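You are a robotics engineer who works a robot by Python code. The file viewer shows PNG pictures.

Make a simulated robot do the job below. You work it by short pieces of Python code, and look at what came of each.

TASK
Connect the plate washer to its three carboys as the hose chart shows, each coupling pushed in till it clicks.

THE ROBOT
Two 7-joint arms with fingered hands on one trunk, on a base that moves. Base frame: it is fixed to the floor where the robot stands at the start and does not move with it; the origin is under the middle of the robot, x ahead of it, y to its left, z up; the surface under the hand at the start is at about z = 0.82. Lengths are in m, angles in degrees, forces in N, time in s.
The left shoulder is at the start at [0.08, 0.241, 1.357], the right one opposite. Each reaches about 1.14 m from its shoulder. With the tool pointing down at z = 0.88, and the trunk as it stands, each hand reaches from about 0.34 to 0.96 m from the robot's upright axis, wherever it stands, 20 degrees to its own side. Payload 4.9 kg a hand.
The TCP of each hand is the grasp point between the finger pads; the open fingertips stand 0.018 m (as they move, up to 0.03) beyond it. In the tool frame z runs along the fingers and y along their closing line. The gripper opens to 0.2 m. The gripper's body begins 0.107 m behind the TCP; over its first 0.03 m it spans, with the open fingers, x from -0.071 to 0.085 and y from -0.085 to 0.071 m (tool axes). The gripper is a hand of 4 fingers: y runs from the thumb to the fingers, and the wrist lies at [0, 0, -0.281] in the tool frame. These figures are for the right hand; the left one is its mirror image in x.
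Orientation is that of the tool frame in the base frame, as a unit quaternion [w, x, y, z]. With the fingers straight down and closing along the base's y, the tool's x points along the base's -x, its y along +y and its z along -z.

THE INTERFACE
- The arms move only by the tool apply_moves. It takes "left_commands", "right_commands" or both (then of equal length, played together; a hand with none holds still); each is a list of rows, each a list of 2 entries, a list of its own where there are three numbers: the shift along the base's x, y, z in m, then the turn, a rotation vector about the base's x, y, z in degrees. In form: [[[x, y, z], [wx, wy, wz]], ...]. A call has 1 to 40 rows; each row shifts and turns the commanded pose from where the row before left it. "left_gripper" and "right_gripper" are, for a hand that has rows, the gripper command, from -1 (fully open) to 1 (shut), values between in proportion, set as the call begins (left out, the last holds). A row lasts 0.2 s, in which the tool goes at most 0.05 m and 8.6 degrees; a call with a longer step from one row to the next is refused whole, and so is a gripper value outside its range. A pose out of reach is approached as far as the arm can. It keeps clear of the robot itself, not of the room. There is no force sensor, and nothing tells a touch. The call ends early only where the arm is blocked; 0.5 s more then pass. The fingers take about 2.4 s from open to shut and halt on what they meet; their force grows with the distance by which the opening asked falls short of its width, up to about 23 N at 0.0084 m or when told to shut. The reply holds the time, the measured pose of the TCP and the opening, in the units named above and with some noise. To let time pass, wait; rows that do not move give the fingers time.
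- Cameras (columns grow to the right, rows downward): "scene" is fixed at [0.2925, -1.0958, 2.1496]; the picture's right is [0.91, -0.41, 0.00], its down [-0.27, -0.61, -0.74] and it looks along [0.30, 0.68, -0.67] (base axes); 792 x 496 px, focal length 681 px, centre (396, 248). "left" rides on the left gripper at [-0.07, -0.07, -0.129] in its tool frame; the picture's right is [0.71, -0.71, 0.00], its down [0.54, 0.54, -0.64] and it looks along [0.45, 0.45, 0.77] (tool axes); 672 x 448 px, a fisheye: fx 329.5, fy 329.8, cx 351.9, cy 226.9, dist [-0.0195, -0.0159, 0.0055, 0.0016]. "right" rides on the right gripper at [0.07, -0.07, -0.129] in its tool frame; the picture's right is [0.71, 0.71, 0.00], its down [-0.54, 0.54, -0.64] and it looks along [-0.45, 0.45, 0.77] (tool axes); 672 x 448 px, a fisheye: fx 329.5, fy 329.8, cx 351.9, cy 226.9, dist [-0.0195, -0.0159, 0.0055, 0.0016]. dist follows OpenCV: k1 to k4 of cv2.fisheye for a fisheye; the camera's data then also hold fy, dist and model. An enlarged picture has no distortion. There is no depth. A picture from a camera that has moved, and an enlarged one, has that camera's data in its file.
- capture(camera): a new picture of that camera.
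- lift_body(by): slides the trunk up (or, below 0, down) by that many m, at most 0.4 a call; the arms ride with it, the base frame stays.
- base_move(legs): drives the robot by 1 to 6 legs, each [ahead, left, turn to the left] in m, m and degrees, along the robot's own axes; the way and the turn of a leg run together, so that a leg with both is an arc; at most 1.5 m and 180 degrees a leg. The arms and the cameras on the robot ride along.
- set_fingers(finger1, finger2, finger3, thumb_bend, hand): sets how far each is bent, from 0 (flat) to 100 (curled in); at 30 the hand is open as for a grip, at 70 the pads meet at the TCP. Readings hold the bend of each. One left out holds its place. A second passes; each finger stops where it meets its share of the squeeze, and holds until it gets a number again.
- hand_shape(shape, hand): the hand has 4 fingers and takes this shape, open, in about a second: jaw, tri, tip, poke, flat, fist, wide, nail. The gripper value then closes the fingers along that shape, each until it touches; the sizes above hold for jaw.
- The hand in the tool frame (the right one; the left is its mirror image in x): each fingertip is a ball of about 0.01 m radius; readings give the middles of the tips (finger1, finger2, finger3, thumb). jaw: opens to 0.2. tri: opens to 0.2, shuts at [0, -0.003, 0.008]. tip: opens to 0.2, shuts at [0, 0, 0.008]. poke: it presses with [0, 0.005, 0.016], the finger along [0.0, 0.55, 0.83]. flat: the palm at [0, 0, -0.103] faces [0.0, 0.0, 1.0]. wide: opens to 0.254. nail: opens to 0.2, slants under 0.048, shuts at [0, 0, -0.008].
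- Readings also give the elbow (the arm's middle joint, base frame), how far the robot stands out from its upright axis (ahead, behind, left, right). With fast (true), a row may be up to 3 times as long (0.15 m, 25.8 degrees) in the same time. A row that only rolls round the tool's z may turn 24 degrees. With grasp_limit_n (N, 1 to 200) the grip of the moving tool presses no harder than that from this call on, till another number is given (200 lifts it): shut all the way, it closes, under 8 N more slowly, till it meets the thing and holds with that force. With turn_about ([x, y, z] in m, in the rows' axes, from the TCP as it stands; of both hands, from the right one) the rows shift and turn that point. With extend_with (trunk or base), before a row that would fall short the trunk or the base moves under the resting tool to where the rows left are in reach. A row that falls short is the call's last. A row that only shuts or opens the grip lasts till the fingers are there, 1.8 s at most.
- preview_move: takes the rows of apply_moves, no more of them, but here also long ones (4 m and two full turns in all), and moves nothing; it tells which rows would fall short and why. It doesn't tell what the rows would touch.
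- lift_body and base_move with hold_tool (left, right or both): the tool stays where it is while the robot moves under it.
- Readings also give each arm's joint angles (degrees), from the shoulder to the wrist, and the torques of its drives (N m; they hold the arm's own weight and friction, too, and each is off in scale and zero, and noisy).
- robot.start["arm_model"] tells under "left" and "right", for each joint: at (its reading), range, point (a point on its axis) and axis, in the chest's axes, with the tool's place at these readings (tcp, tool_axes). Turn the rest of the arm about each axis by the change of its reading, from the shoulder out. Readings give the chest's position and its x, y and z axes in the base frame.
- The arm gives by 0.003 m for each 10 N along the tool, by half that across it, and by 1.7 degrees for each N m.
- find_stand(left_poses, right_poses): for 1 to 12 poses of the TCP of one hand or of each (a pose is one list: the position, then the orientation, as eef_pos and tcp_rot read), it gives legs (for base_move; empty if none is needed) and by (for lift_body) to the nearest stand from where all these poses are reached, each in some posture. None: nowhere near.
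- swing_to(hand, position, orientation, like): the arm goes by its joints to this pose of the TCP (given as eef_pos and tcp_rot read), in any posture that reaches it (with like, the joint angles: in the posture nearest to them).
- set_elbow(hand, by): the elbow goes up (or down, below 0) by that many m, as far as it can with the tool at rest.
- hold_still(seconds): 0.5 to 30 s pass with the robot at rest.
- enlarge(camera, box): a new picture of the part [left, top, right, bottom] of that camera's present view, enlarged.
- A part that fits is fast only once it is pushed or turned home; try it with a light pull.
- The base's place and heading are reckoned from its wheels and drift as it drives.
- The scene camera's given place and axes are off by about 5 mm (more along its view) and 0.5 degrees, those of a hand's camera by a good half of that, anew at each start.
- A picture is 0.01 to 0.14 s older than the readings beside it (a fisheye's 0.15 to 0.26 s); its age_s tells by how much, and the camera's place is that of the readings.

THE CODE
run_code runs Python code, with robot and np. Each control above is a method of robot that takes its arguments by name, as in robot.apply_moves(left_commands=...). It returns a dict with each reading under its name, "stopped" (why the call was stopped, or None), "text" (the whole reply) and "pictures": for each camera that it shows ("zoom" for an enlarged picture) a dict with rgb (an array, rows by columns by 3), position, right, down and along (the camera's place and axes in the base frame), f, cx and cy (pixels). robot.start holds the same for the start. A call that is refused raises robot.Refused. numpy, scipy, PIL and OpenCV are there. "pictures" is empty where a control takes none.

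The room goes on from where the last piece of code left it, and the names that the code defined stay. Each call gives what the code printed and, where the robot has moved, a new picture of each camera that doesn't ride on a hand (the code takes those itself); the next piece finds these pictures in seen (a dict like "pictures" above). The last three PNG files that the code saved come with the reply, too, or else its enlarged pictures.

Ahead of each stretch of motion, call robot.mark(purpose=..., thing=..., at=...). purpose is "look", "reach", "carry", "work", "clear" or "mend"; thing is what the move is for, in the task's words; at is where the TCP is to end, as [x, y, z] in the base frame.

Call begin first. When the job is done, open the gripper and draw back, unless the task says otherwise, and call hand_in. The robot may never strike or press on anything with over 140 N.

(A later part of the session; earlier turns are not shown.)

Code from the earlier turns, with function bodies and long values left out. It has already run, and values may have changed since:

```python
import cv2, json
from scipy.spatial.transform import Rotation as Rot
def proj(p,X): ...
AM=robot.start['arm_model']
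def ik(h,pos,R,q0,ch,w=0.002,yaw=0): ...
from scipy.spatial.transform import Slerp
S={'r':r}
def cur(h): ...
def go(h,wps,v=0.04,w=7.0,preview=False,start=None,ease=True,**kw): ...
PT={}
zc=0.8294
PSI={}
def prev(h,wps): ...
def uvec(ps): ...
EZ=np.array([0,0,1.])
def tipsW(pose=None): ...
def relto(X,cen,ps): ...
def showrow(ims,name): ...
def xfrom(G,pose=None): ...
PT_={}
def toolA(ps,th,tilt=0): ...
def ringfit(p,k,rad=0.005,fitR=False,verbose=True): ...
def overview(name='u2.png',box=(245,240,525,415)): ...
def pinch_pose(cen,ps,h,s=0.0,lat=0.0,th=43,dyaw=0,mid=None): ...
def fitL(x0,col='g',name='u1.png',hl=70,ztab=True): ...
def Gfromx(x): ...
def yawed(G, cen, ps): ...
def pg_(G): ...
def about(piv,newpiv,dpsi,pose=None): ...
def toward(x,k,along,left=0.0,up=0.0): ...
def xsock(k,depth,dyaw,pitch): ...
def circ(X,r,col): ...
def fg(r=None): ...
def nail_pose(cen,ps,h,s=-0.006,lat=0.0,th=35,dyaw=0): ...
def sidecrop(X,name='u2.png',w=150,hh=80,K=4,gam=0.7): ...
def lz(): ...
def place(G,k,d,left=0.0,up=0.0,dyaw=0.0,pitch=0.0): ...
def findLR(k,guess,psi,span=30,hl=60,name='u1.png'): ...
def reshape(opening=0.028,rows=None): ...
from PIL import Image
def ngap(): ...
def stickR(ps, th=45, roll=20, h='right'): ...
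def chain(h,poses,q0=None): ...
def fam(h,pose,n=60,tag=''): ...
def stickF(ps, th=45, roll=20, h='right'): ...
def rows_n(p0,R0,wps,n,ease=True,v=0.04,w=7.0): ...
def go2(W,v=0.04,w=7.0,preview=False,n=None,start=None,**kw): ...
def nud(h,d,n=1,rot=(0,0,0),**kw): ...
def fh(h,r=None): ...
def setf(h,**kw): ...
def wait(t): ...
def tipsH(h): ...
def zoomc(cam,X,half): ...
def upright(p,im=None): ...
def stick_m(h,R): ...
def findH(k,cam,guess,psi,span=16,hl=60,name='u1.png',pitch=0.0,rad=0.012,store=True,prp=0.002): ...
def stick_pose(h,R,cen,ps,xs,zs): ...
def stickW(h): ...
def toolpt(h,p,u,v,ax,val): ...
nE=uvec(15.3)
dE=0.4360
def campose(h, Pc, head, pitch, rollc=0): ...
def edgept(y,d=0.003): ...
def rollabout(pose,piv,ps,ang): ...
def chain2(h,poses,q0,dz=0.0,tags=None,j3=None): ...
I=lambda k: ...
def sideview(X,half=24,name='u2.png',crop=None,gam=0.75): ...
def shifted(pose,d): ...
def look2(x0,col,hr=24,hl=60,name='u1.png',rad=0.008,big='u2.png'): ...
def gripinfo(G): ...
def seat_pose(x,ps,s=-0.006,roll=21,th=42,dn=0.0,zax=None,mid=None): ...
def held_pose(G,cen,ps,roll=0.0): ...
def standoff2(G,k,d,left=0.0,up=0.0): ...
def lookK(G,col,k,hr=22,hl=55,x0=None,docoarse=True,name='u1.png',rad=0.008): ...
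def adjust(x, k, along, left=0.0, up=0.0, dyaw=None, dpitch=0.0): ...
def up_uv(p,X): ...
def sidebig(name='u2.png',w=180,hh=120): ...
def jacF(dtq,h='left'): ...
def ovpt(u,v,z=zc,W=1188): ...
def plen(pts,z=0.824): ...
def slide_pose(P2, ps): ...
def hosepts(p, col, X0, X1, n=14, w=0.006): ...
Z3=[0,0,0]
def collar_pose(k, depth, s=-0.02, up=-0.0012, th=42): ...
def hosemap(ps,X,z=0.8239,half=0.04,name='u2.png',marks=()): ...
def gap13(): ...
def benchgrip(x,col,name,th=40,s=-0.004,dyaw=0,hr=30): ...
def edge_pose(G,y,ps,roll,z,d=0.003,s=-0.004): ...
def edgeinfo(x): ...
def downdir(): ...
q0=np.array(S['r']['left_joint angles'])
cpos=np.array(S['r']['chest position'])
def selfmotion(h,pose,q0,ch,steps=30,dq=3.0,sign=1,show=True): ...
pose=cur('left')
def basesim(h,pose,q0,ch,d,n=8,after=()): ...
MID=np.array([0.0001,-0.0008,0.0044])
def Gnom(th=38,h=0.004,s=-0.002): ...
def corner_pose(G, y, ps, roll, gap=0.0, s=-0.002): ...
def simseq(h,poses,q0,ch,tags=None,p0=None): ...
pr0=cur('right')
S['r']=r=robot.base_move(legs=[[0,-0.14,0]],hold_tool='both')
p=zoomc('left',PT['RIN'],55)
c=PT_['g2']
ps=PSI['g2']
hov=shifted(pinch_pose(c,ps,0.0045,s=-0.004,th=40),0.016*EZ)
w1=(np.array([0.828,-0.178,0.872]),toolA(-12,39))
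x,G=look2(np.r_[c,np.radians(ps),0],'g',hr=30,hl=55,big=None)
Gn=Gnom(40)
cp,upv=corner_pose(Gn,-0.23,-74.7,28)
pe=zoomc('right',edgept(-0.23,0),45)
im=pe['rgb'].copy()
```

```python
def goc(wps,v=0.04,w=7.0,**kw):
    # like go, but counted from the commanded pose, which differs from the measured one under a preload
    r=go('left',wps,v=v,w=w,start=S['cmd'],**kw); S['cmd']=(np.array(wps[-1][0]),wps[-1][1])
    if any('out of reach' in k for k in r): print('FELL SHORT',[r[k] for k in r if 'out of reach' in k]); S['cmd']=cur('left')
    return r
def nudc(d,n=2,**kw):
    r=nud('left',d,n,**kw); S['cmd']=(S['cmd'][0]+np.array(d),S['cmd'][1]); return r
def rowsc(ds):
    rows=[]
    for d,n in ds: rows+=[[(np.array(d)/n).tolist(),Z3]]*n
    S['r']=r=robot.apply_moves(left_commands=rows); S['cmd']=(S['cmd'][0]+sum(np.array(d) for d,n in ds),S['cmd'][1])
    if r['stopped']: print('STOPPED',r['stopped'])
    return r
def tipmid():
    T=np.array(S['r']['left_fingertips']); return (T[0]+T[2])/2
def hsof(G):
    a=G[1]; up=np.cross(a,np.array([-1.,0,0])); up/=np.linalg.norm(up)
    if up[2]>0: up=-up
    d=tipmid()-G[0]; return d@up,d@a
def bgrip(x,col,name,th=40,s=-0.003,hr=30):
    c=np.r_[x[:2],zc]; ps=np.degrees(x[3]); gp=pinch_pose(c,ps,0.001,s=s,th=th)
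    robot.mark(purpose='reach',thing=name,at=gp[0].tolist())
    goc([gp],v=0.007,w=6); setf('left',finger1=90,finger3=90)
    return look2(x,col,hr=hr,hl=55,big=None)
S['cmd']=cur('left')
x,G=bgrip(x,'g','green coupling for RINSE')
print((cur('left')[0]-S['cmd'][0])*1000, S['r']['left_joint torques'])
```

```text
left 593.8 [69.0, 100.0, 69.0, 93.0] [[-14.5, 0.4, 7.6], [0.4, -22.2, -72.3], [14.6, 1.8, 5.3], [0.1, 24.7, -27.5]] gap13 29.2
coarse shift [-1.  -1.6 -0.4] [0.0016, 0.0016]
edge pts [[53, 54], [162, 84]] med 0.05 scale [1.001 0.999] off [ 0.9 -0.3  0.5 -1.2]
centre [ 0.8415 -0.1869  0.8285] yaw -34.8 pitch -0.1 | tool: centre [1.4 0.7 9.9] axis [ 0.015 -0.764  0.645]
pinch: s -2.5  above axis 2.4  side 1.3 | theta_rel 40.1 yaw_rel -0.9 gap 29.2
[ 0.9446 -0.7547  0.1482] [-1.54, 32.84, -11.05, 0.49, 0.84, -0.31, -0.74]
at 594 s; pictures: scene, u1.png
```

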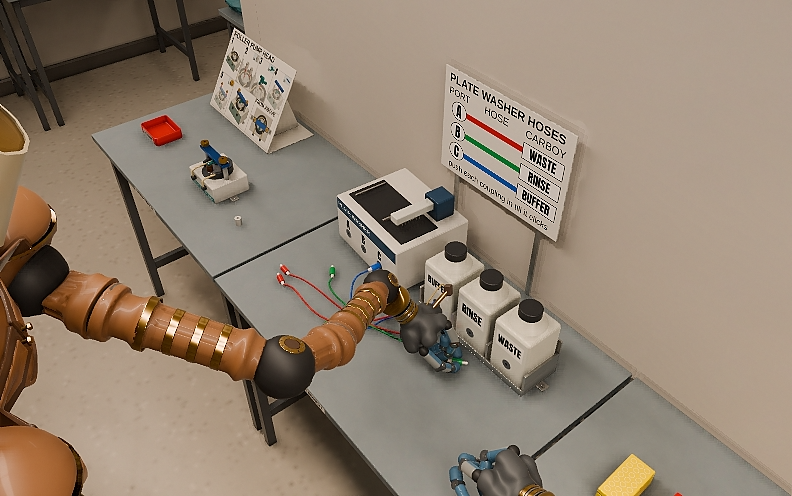

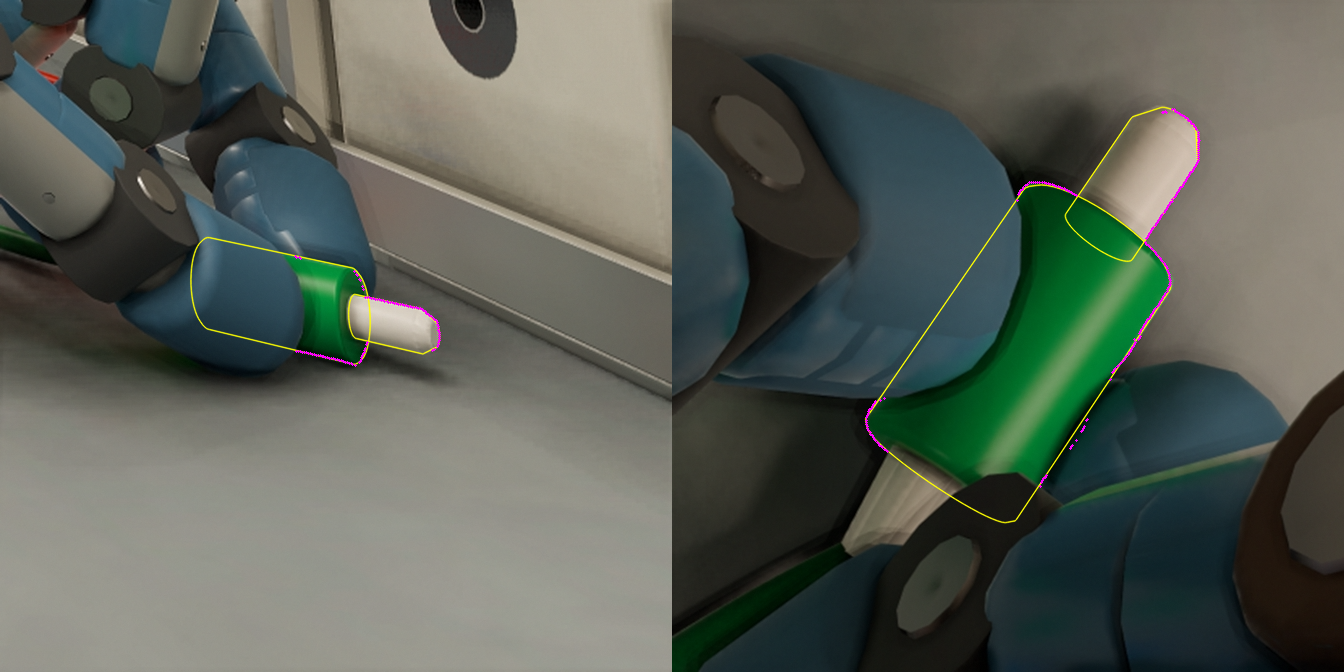

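```python
tq0=np.array(S['r']['left_joint torques']); pA=cur('left')[0]; print((tipsW()[:,2]-0.8215)*1000)
robot.mark(purpose='work',thing='green coupling, pressed deeper into the pinch',at=(pA-0.003*EZ).tolist())
nudc(-0.005*EZ,3)
fh('left'); print((cur('left')[0]-pA)*1000,(tipsW()[:,2]-0.8215)*1000,jacF(np.array(S['r']['left_joint torques'])-tq0))
x,G=look2(x,'g',hr=20,hl=55,big='u2.png',rad=0.004)
```

```text
[ 9.0231 84.7385  9.8845 20.269 ]
left 594.9 [69.0, 100.0, 69.0, 92.0] [[-15.2, -0.4, 6.3], [0.4, -22.2, -72.3], [14.5, -0.7, 6.2], [0.1, 24.7, -27.5]] gap13 29.7
[-1.8  0.4 -0.8] [ 9.7474 83.7961 10.0315 19.2931] [ 1.6705 -1.1097 -8.3425]
coarse shift [-0.4 -0.6 -0. ] [0.0005, 0.0005]
edge pts [[56, 55], [164, 81]] med 0.04 scale [1.001 1.003] off [-0.  -0.  -0.   0.1]
centre [ 0.8409 -0.1869  0.8282] yaw -34.5 pitch 0.2 | tool: centre [ 1.1 -0.4 10.3] axis [ 0.011 -0.765  0.644]
pinch: s -2.5  above axis 3.2  side 1.4 | theta_rel 40.1 yaw_rel -0.6 gap 29.7
at 595 s; pictures: scene, u1.png, u2.png
```

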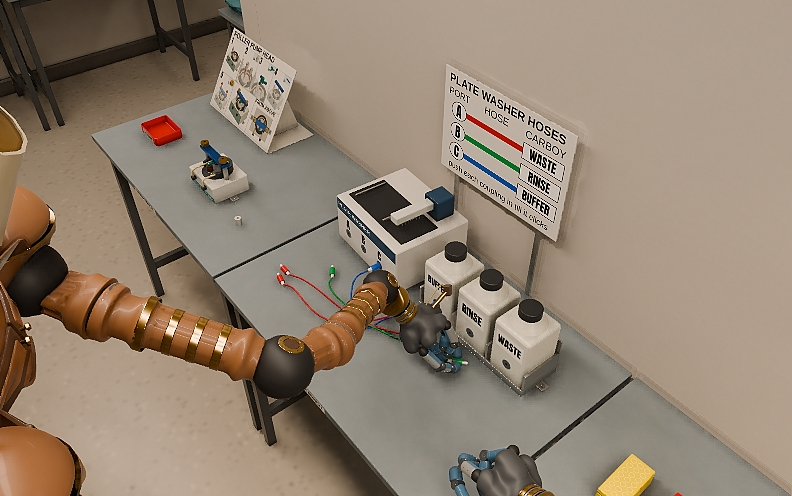

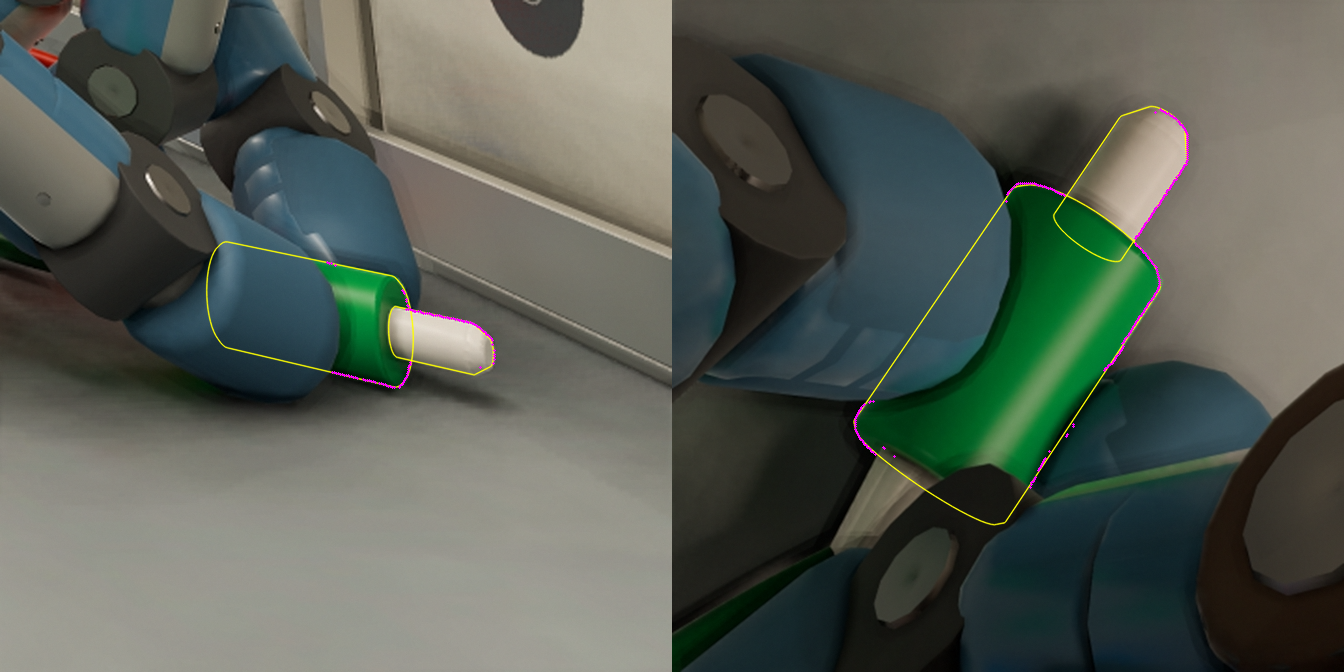

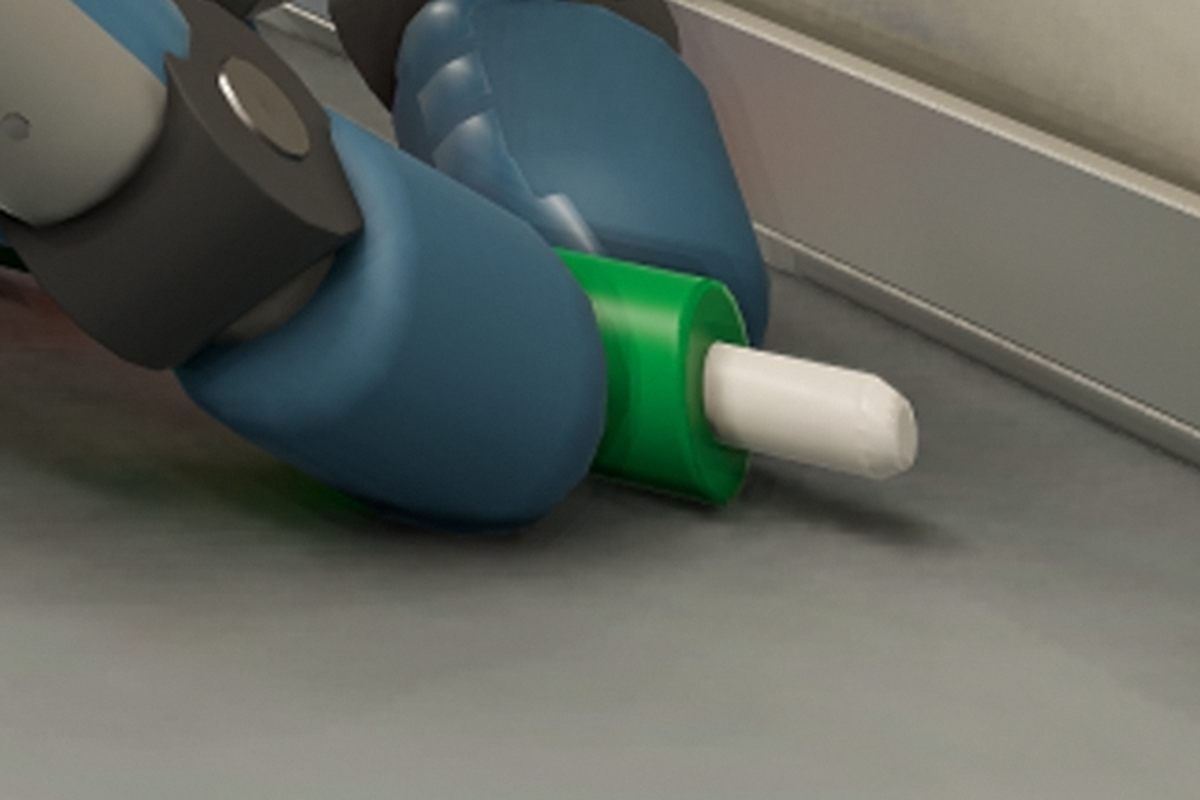

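```python
def hs2(G,mid=np.array([0,0,0.0062])):
    a=G[1]; up=np.cross(a,np.array([-1.,0,0])); up/=np.linalg.norm(up)
    if up[2]>0: up=-up
    d=mid-G[0]; print('   with nominal tips: h %.1f s %.1f'%(d@up*1000,d@a*1000)); return d@up
G[0][0]=0.0005; Gs=(G[0].copy(),G[1].copy())
cp,upv=corner_pose(Gs,-0.23,-74.7,28,gap=0.001,s=-0.0025); cp=shifted(cp,0.0015*nE)
p0,R0=cur('left')
w0=(p0+0.010*EZ+np.array([-0.006,-0.002,0]),R0)
wa=held_pose(Gs,[0.70,-0.222,0.846],-56,8); wb=shifted(cp,0.012*EZ+0.03*nE); wc=shifted(cp,0.006*upv)
robot.mark(purpose='carry',thing='green coupling, to the bench edge for a deeper grip',at=cp[0].tolist())
goc([w0,wa,wb,wc,cp],v=0.036,w=7)
tq0=np.array(S['r']['left_joint torques']); fh('left')
robot.mark(purpose='work',thing='green coupling, pressed deeper into the pinch at the bench edge',at=(cp[0]-0.003*upv).tolist())
nudc(-0.006*upv,2)
fh('left'); print(S['r']['left_joint angles'],(cur('left')[0]-S['cmd'][0])*1000,jacF(np.array(S['r']['left_joint torques'])-tq0))
x,G=look2(xfrom(Gs),'g',hr=22,hl=55,big='u2.png',rad=0.006); q=edgeinfo(x); hs2(G)
```

```text
left 597.8 [70.0, 100.0, 68.0, 93.0] [[-13.6, 0.9, 5.7], [0.4, -22.2, -72.3], [16.1, 0.9, 5.5], [0.1, 24.7, -27.5]] gap13 29.7
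left 598.7 [70.0, 100.0, 68.0, 93.0] [[-12.0, -2.0, 5.3], [0.4, -22.2, -72.3], [17.2, -0.5, 5.4], [0.1, 24.7, -27.5]] gap13 29.2
[-70.4, 60.8, 128.7, 126.7, -0.2, -103.0, 27.0] [-3.1502 -0.1904  2.6905] [ 3.9277 -0.8707 -8.6091]
coarse shift [-0.9 -0.3  0.2] [0.0, 0.0]
edge pts [[89, 47], [136, 140]] med 0.02 scale [1.013 1.007] off [ 0.1 -0.  -0.1  0. ]
centre [ 0.5115 -0.2324  0.8264] yaw -74.0 pitch 0.9 | tool: centre [ 1.5 -0.2  9.8] axis [-0.004 -0.768  0.64 ]
pinch: s -2.1  above axis 4.1  side -1.1 | theta_rel 39.8 yaw_rel 0.2 gap 29.2
axis at pinch: inside edge -4.0 height -3.0 | tips inside [  5.9 -19.5] heights [ 7.4 65.4 -7.1  8.3]
   with nominal tips: h 2.6 s -2.5
at 599 s; pictures: scene, u1.png, u2.png
```

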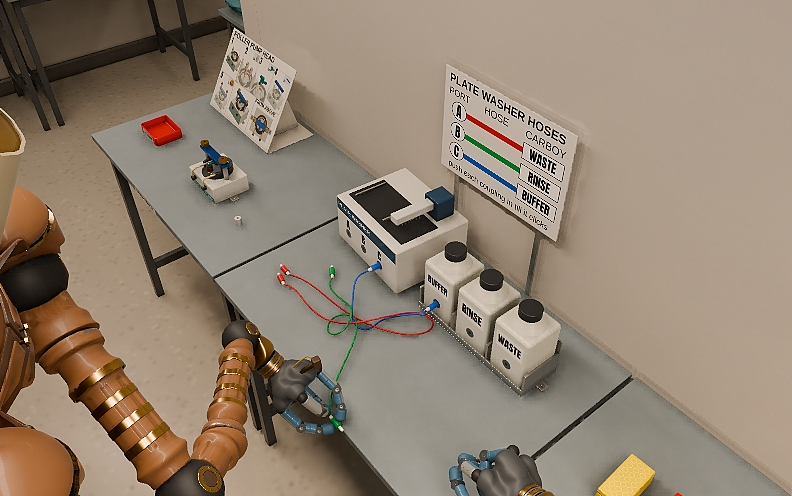

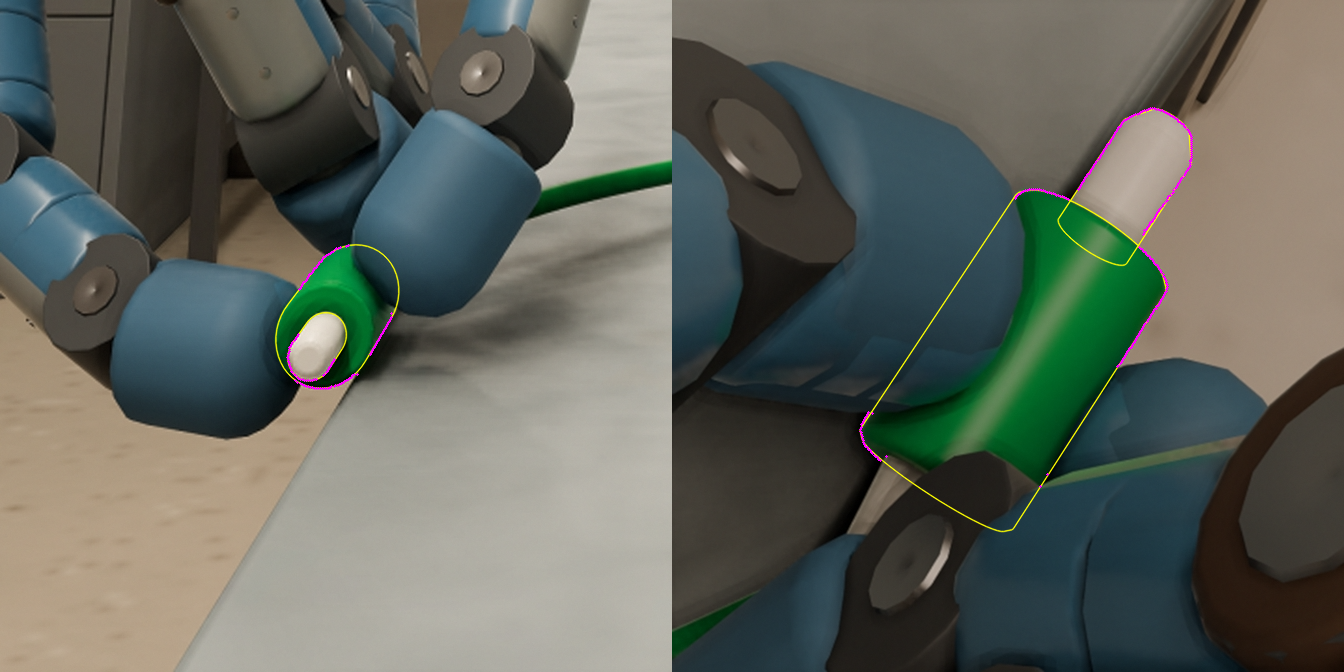

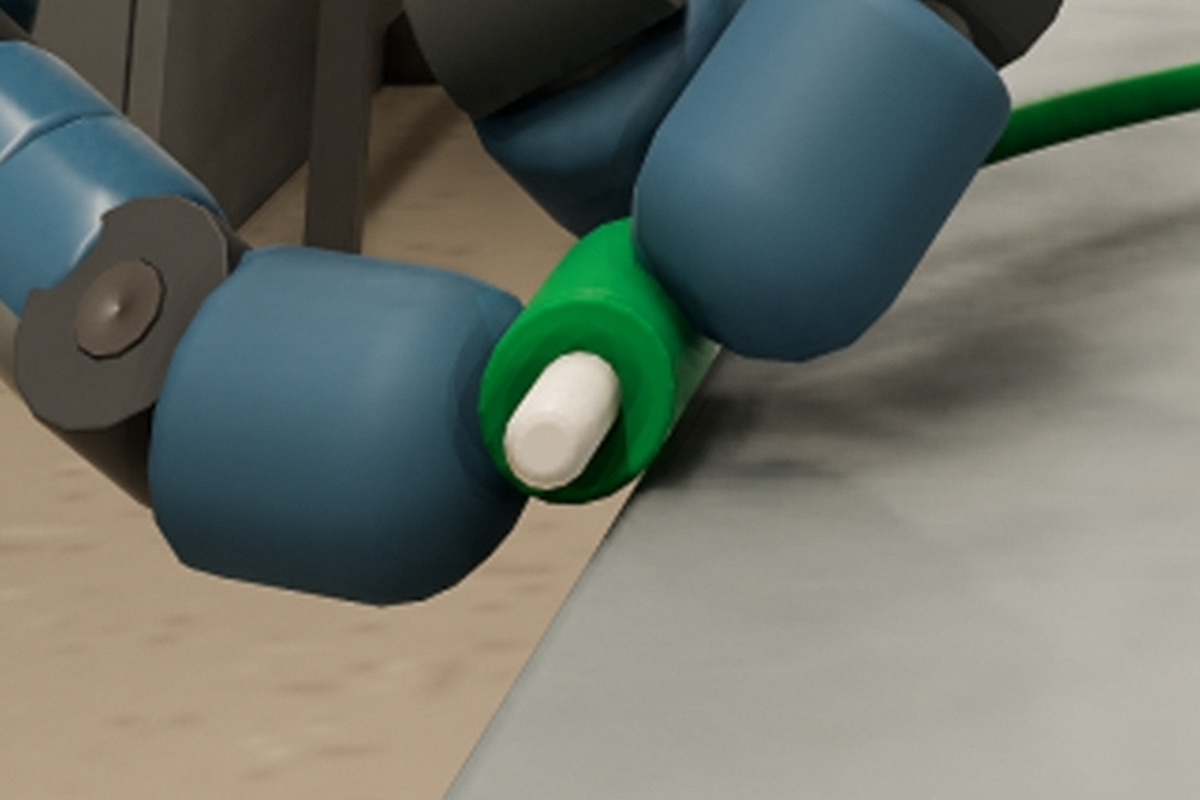

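```python
nudc(-0.007*upv+0.003*nE,3)
fh('left'); print((cur('left')[0]-S['cmd'][0])*1000,jacF(np.array(S['r']['left_joint torques'])-tq0))
x,G=look2(x,'g',hr=22,hl=55,big='u2.png',rad=0.004); q=edgeinfo(x); hs2(G)
```

```text
left 599.8 [70.0, 100.0, 69.0, 92.0] [[-12.0, -2.0, 5.3], [0.4, -22.2, -72.3], [14.3, 0.8, 4.6], [-0.3, 25.7, -28.0]] gap13 26.5
[-1.1137  0.7508  3.9711] [-0.7134  0.3523 -9.212 ]
coarse shift [-2.3  0.5  1.7] [0.0007, 0.0007]
edge pts [[13, 0], [27, 47]] med 0.03 scale [1.    0.998] off [-0.  -0.   0.1 -0. ]
centre [ 0.5116 -0.2371  0.8279] yaw -73.9 pitch -2.7 | tool: centre [  7.2 -10.5   5.2] axis [ 0.023 -0.733  0.68 ]
pinch: s -7.5  above axis -6.6  side 5.8 | theta_rel 42.8 yaw_rel -1.3 gap 26.5
axis at pinch: inside edge -5.2 height -1.2 | tips inside [14.3 -8.3] heights [  2.5  60.4 -10.9   3.5]
   with nominal tips: h -7.9 s -7.2
at 600 s; pictures: scene, u1.png, u2.png
```

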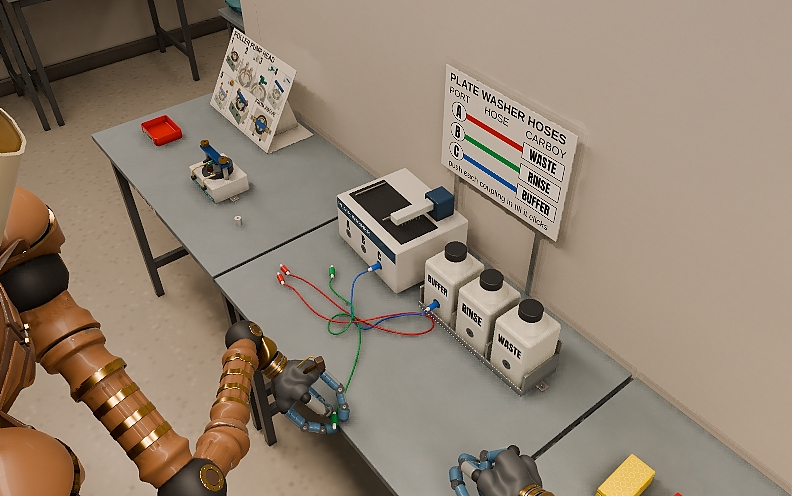

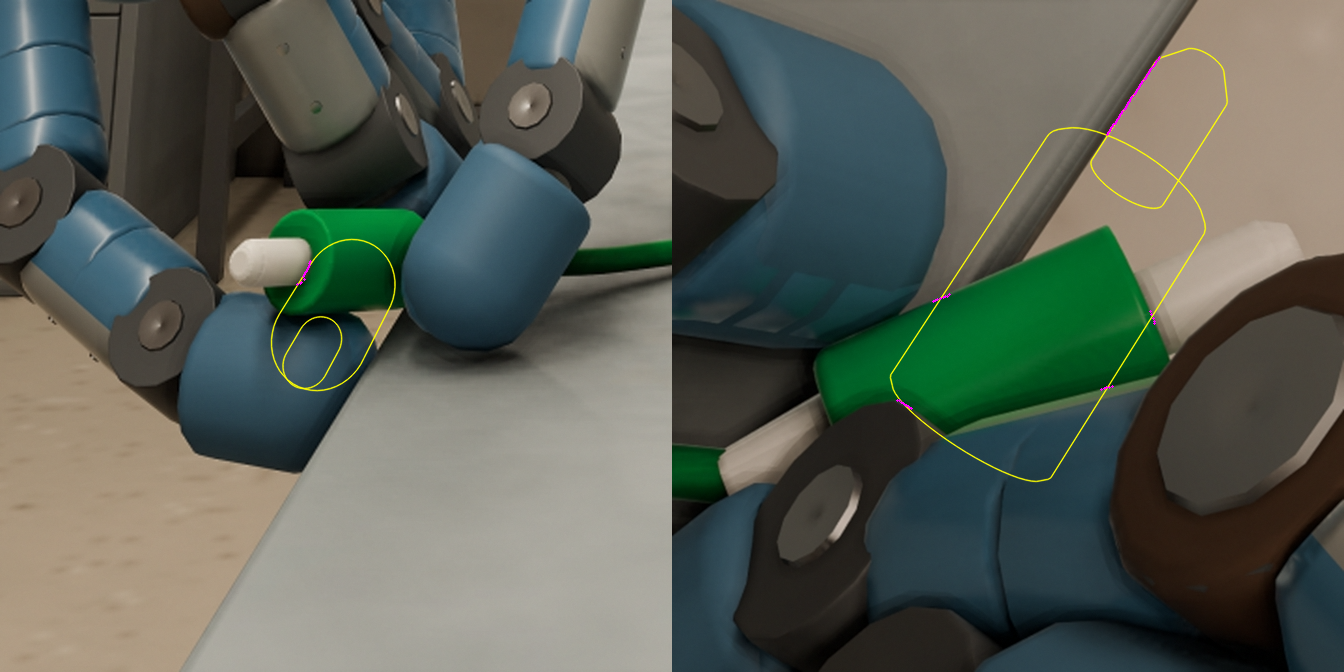

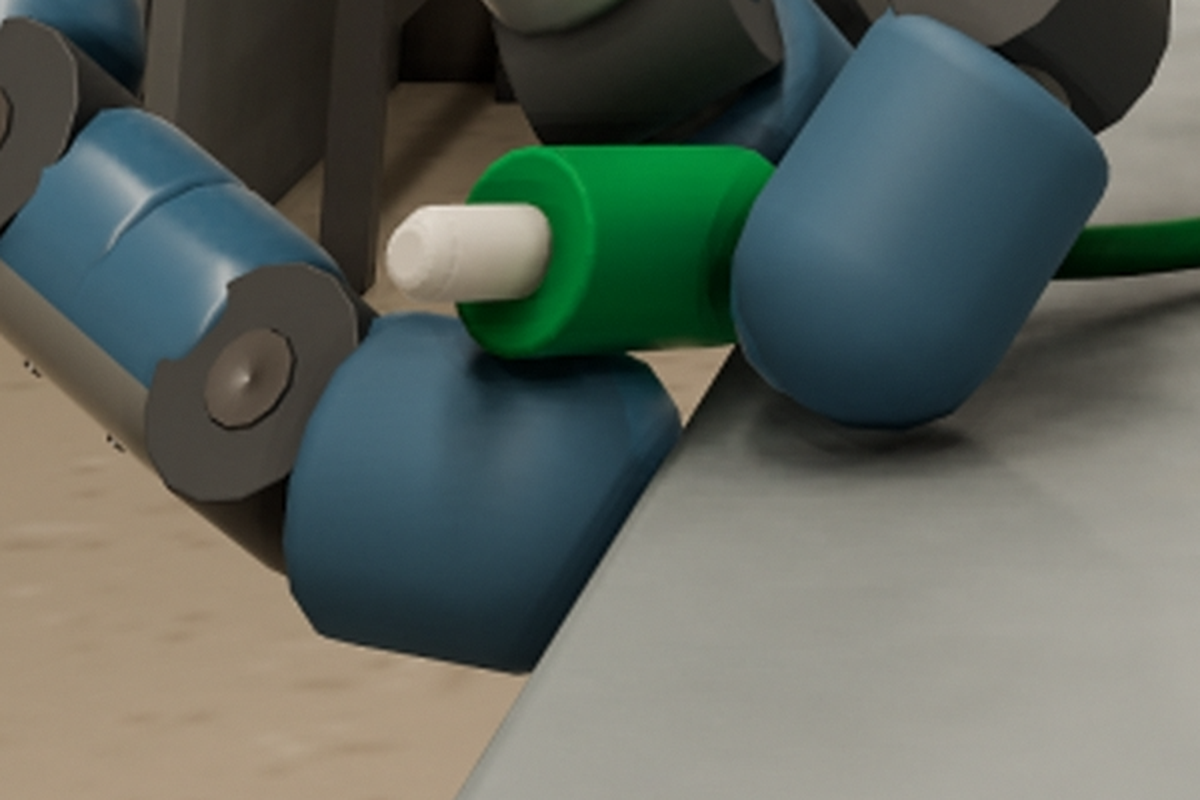

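```python
T=tipsW(); p0,R0=cur('left')
e=edgept(-0.232,0.045)
robot.mark(purpose='mend',thing='green coupling, set back on the bench',at=pinch_pose(e,-105,0.003,th=40)[0].tolist())
setf('left',finger1=70,finger3=69.5)
w1=shifted(rollabout((p0,R0),T[0],-74.7,-13),0.008*EZ)
w2=pinch_pose(edgept(-0.234,0.022),-88,0.010,th=40); w3=pinch_pose(e,-105,0.004,th=40)
print(((tipsW(w1)[[0,2]]@nE-dE)*1000).round(1),((tipsW(w1)[[0,2],2]-0.8215)*1000).round(1))
goc([w1,w2,w3],v=0.008,w=4)
fh('left')
X=np.r_[e[:2],0.838]
pr=zoomc('right',X,24); pl=zoomc('left',X,70); showrow([upright(pr),pl['rgb']],'u1.png')
```

```text
left 601.2 [70.0, 100.0, 68.0, 93.0] [[-11.0, -2.7, 8.0], [0.4, -22.2, -72.3], [14.2, -0.1, 9.1], [-0.3, 26.0, -28.4]] gap13 25.4
[13.8 -9.9] [16.6  7.7]
left 604.7 [70.0, 100.0, 69.0, 93.0] [[-8.7, 0.0, 8.0], [-0.8, -22.9, -74.4], [11.1, 0.0, 7.8], [-0.3, 26.0, -28.4]] gap13 19.8
at 605 s; pictures: scene, u1.png
```

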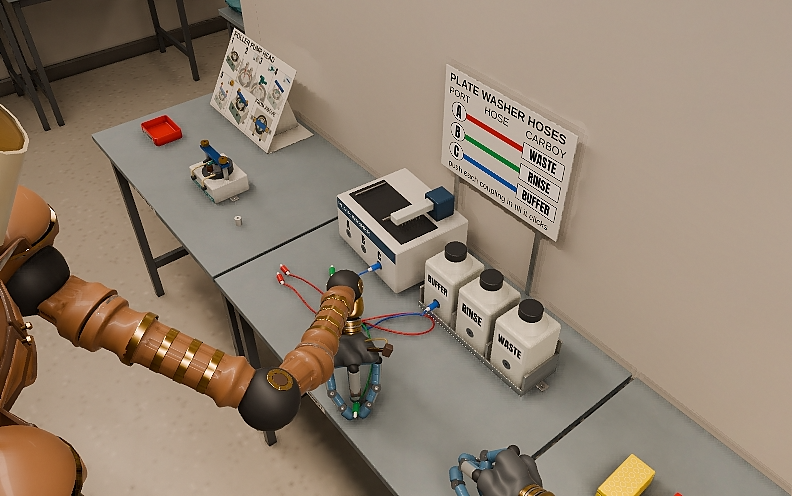

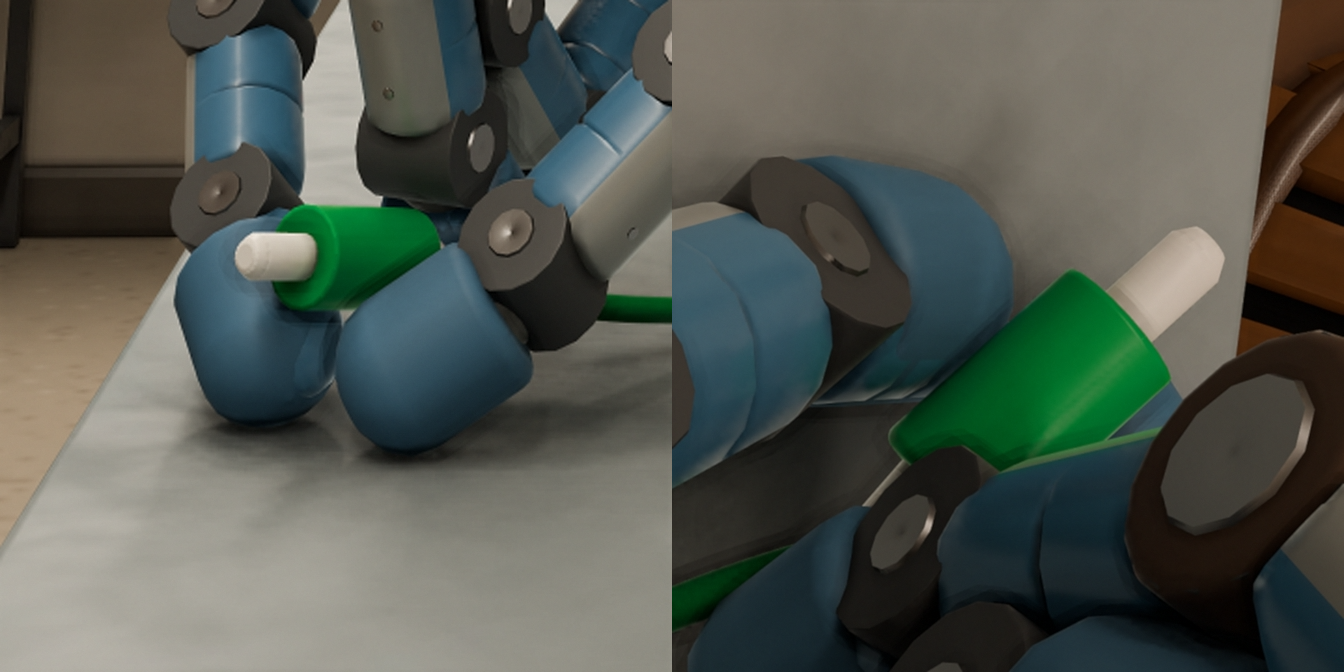

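```python
setf('left',finger1=65.5,finger3=65.5)
x0=np.r_[e[:2]+0.004*uvec(-112)[:2],zc,np.radians(-112),0]
x,G=look2(x0,'g',hr=24,hl=60,big=None,rad=0.010); print(relto(tipsW(),x[:3],np.degrees(x[3])),'inside',(nE@x[:3]-dE)*1000,(tipsW()[:,2]-0.8215)*1000)
```

```text
left 606.2 [65.0, 100.0, 64.0, 93.0] [[-21.7, 0.4, 8.3], [-0.8, -22.9, -74.4], [24.2, 1.2, 7.7], [-0.3, 26.0, -28.4]] gap13 45.9
coarse shift [ 0.8  4.2 -1.2] [0.0006, 0.0006]
edge pts [[138, 50], [293, 124]] med 0.03 scale [1.018 1.007] off [-0.2 -0.2  0.4  0.1]
centre [ 0.5616 -0.2303  0.8276] yaw -113.6 pitch 0.5 | tool: centre [ 2.3  3.3 10.8] axis [ 0.154 -0.756  0.636]
pinch: s -0.1  above axis 3.8  side 1.1 | theta_rel 40.0 yaw_rel -8.8 gap 45.9
[[ -3.2  23.9   3.6]
 [-35.6  -1.7  81.8]
 [  2.9 -21.6   3.9]
 [-42.7  -3.9  15. ]] inside 44.92197237838208 [ 9.6618 87.8345  9.9534 21.1027]
at 606 s; pictures: scene, u1.png
```

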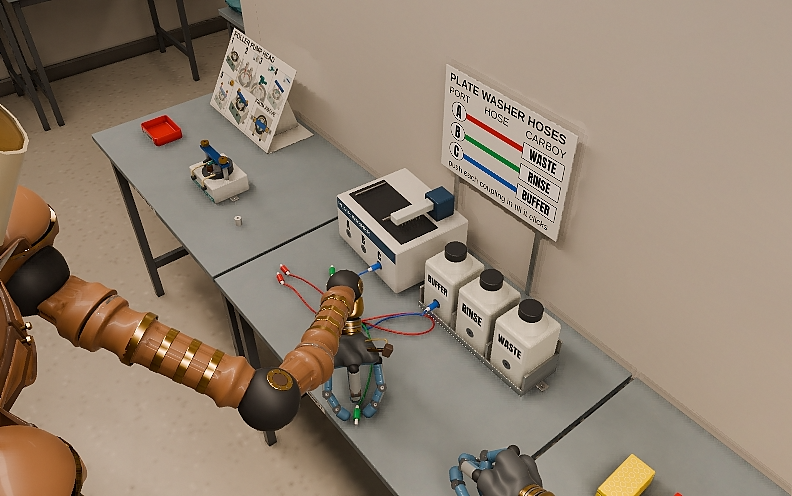

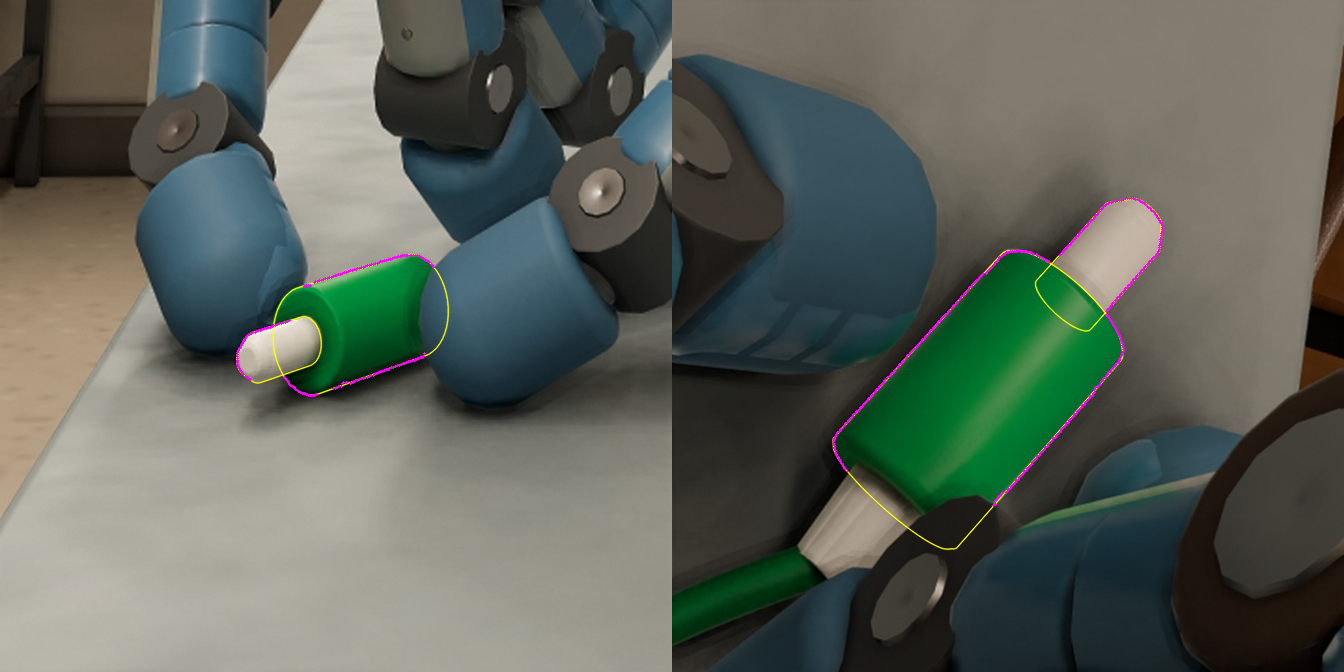

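```python
def bgrip(x,col,name,th=40,s=-0.003,hr=24,dyaw=0,h=0.001):
    c=np.r_[x[:2],zc]; ps=np.degrees(x[3]); gp=pinch_pose(c,ps,h,s=s,th=th,mid=[0,0,0.0078],dyaw=dyaw)
    robot.mark(purpose='reach',thing=name,at=gp[0].tolist())
    tq=np.array(S['r']['left_joint torques'])
    goc([gp],v=0.007,w=6); print('tips',(tipsW()[[0,2],2]-0.8215)*1000,'lag',((cur('left')[0]-gp[0])*1000).round(1),jacF(np.array(S['r']['left_joint torques'])-tq).round(1))
    setf('left',finger1=90,finger3=90); print('tips',(tipsW()[[0,2],2]-0.8215)*1000,'lag',((cur('left')[0]-gp[0])*1000).round(1))
    x,G=look2(x,col,hr=hr,hl=55,big=None,rad=0.005); hs2(G); return x,G
x,G=bgrip(x,'g','green coupling for RINSE',dyaw=5,h=0.0)
```

```text
tips [11.5921 10.6465] lag [-0.3 -0.6  2.4] [ 1.7 -1.5 -6.3]
left 608.7 [67.0, 100.0, 70.0, 94.0] [[-17.9, -1.1, 7.1], [-0.8, -22.9, -74.4], [11.7, -1.3, 7.3], [-0.3, 26.0, -28.4]] gap13 29.6
tips [9.2015 9.3041] lag [ 0.2 -2.   0.1]
coarse shift [ 4.  -0.6  0.1] [0.0007, 0.0007]
edge pts [[74, 48], [179, 142]] med 0.04 scale [1.019 0.986] off [ 0.7  0.5 -0.9 -0.1]
centre [ 0.5655 -0.2304  0.8273] yaw -111.6 pitch 0.6 | tool: centre [-2.7  1.4  9.5] axis [ 0.055 -0.771  0.635]
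pinch: s 0.6  above axis 3.4  side 0.5 | theta_rel 39.5 yaw_rel -3.1 gap 29.6
   with nominal tips: h 3.4 s -0.8
at 609 s; pictures: scene, u1.png
```

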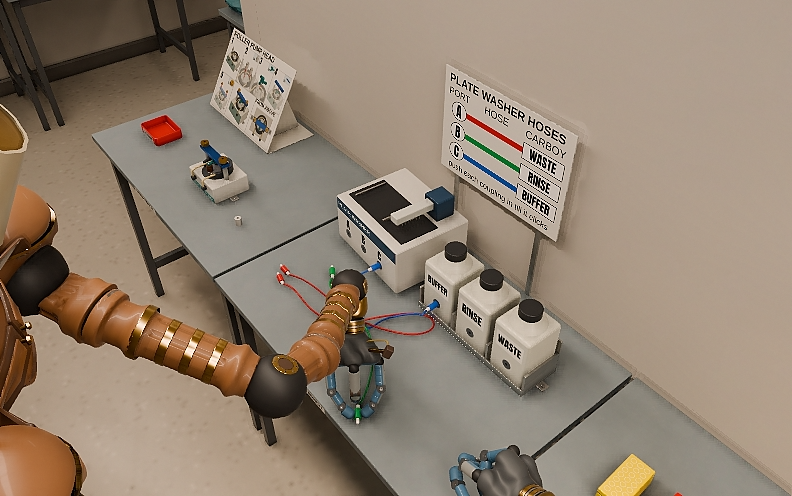

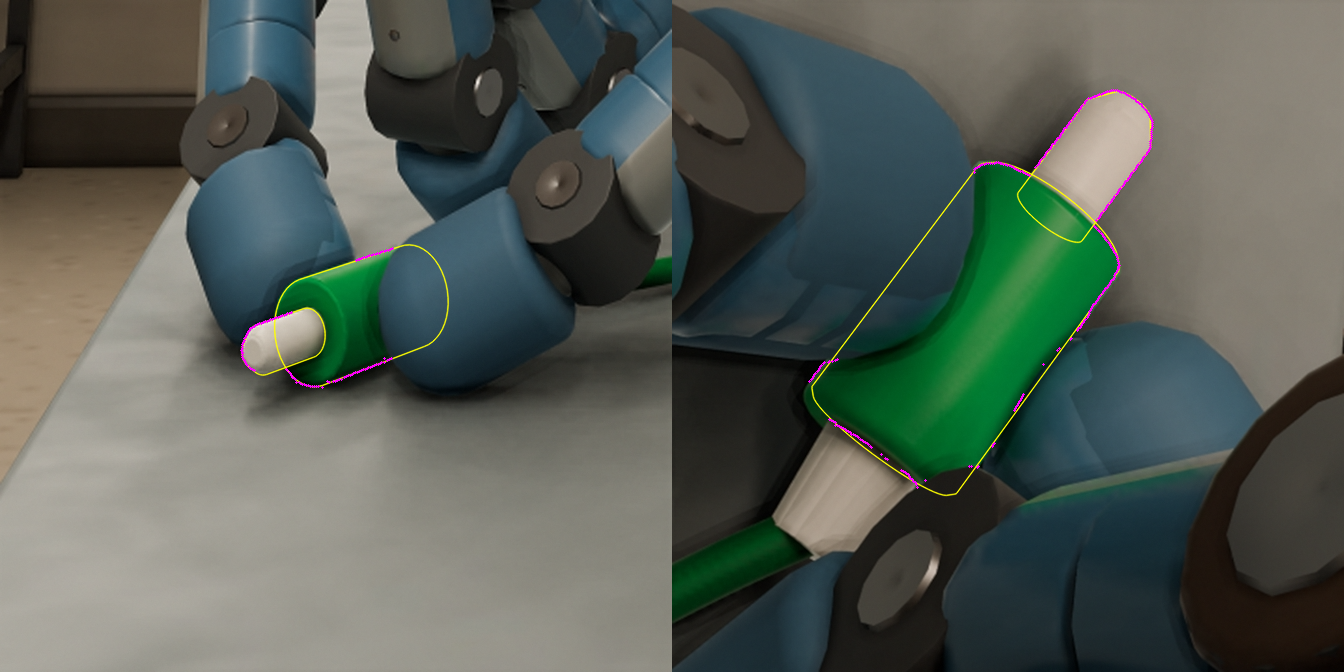

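```python
Gs=Gnom(40,h=-0.0005,s=0.0); Gs=(Gs[0]-MID+np.array([0,0,0.0065]),Gs[1])
ce=edgept(-0.232,-0.002); ce[2]=0.8272
cp=held_pose(Gs,ce,-74.7,26); upv=EZ*np.cos(np.radians(26))-nE*np.sin(np.radians(26))
p0,R0=cur('left')
w0=held_pose(Gs,np.r_[edgept(-0.232,0.034)[:2],0.840],-100,5); wb=shifted(held_pose(Gs,ce,-80,22),0.012*EZ+0.008*nE); wc=shifted(cp,0.007*upv)
robot.mark(purpose='carry',thing='green coupling, to the bench edge for a deeper grip',at=cp[0].tolist())
goc([w0,wb,wc],v=0.02,w=7)
tq0=np.array(S['r']['left_joint torques'])
robot.mark(purpose='work',thing='green coupling, eased deeper into the pinch at the bench edge',at=cp[0].tolist())
goc([cp],v=0.004,ease=False)
fh('left'); print((cur('left')[0]-S['cmd'][0])*1000,jacF(np.array(S['r']['left_joint torques'])-tq0))
setf('left',finger1=67.3,finger3=67.3); print((cur('left')[0]-S['cmd'][0])*1000,jacF(np.array(S['r']['left_joint torques'])-tq0))
x,G=look2(np.r_[ce,np.radians(-76),0],'g',hr=22,hl=55,big='u2.png',rad=0.006); q=edgeinfo(x); hs2(G,np.array([0,0,0.0075]))
```

```text
left 612.8 [66.0, 100.0, 71.0, 94.0] [[-19.8, -0.9, 8.0], [-0.8, -22.9, -74.4], [8.8, -2.1, 3.3], [-0.3, 26.0, -28.4]] gap13 29.0
[ 0.6812 -0.5119  1.774 ] [  4.4468  -1.2002 -12.5586]
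left 614.2 [66.0, 100.0, 69.0, 93.0] [[-20.2, 0.9, 9.6], [0.5, -23.1, -71.9], [15.3, -2.8, 5.9], [-0.5, 24.3, -24.9]] gap13 35.9
[-1.3188 -1.4119 -1.126 ] [ 1.7521  0.4296 -1.9229]
coarse shift [-1.6 -0.4  2.7] [0.0006, 0.0006]
edge pts [[102, 20], [72, 38]] med 0.09 scale [1.025 1.001] off [ 0.2  0.1 -0.3 -0.1]
centre [ 0.5132 -0.2325  0.828 ] yaw -83.1 pitch 8.7 | tool: centre [-2.  -0.6  4.8] axis [ 0.063 -0.877  0.477]
pinch: s 1.6  above axis -2.4  side 0.5 | theta_rel 28.6 yaw_rel -3.6 gap 35.9
axis at pinch: inside edge -2.6 height -1.1 | tips inside [ 16.  -18.2] heights [ 2.3 63.6 -8.4  4. ]
   with nominal tips: h -2.7 s 0.8
at 615 s; pictures: scene, u1.png, u2.png
```

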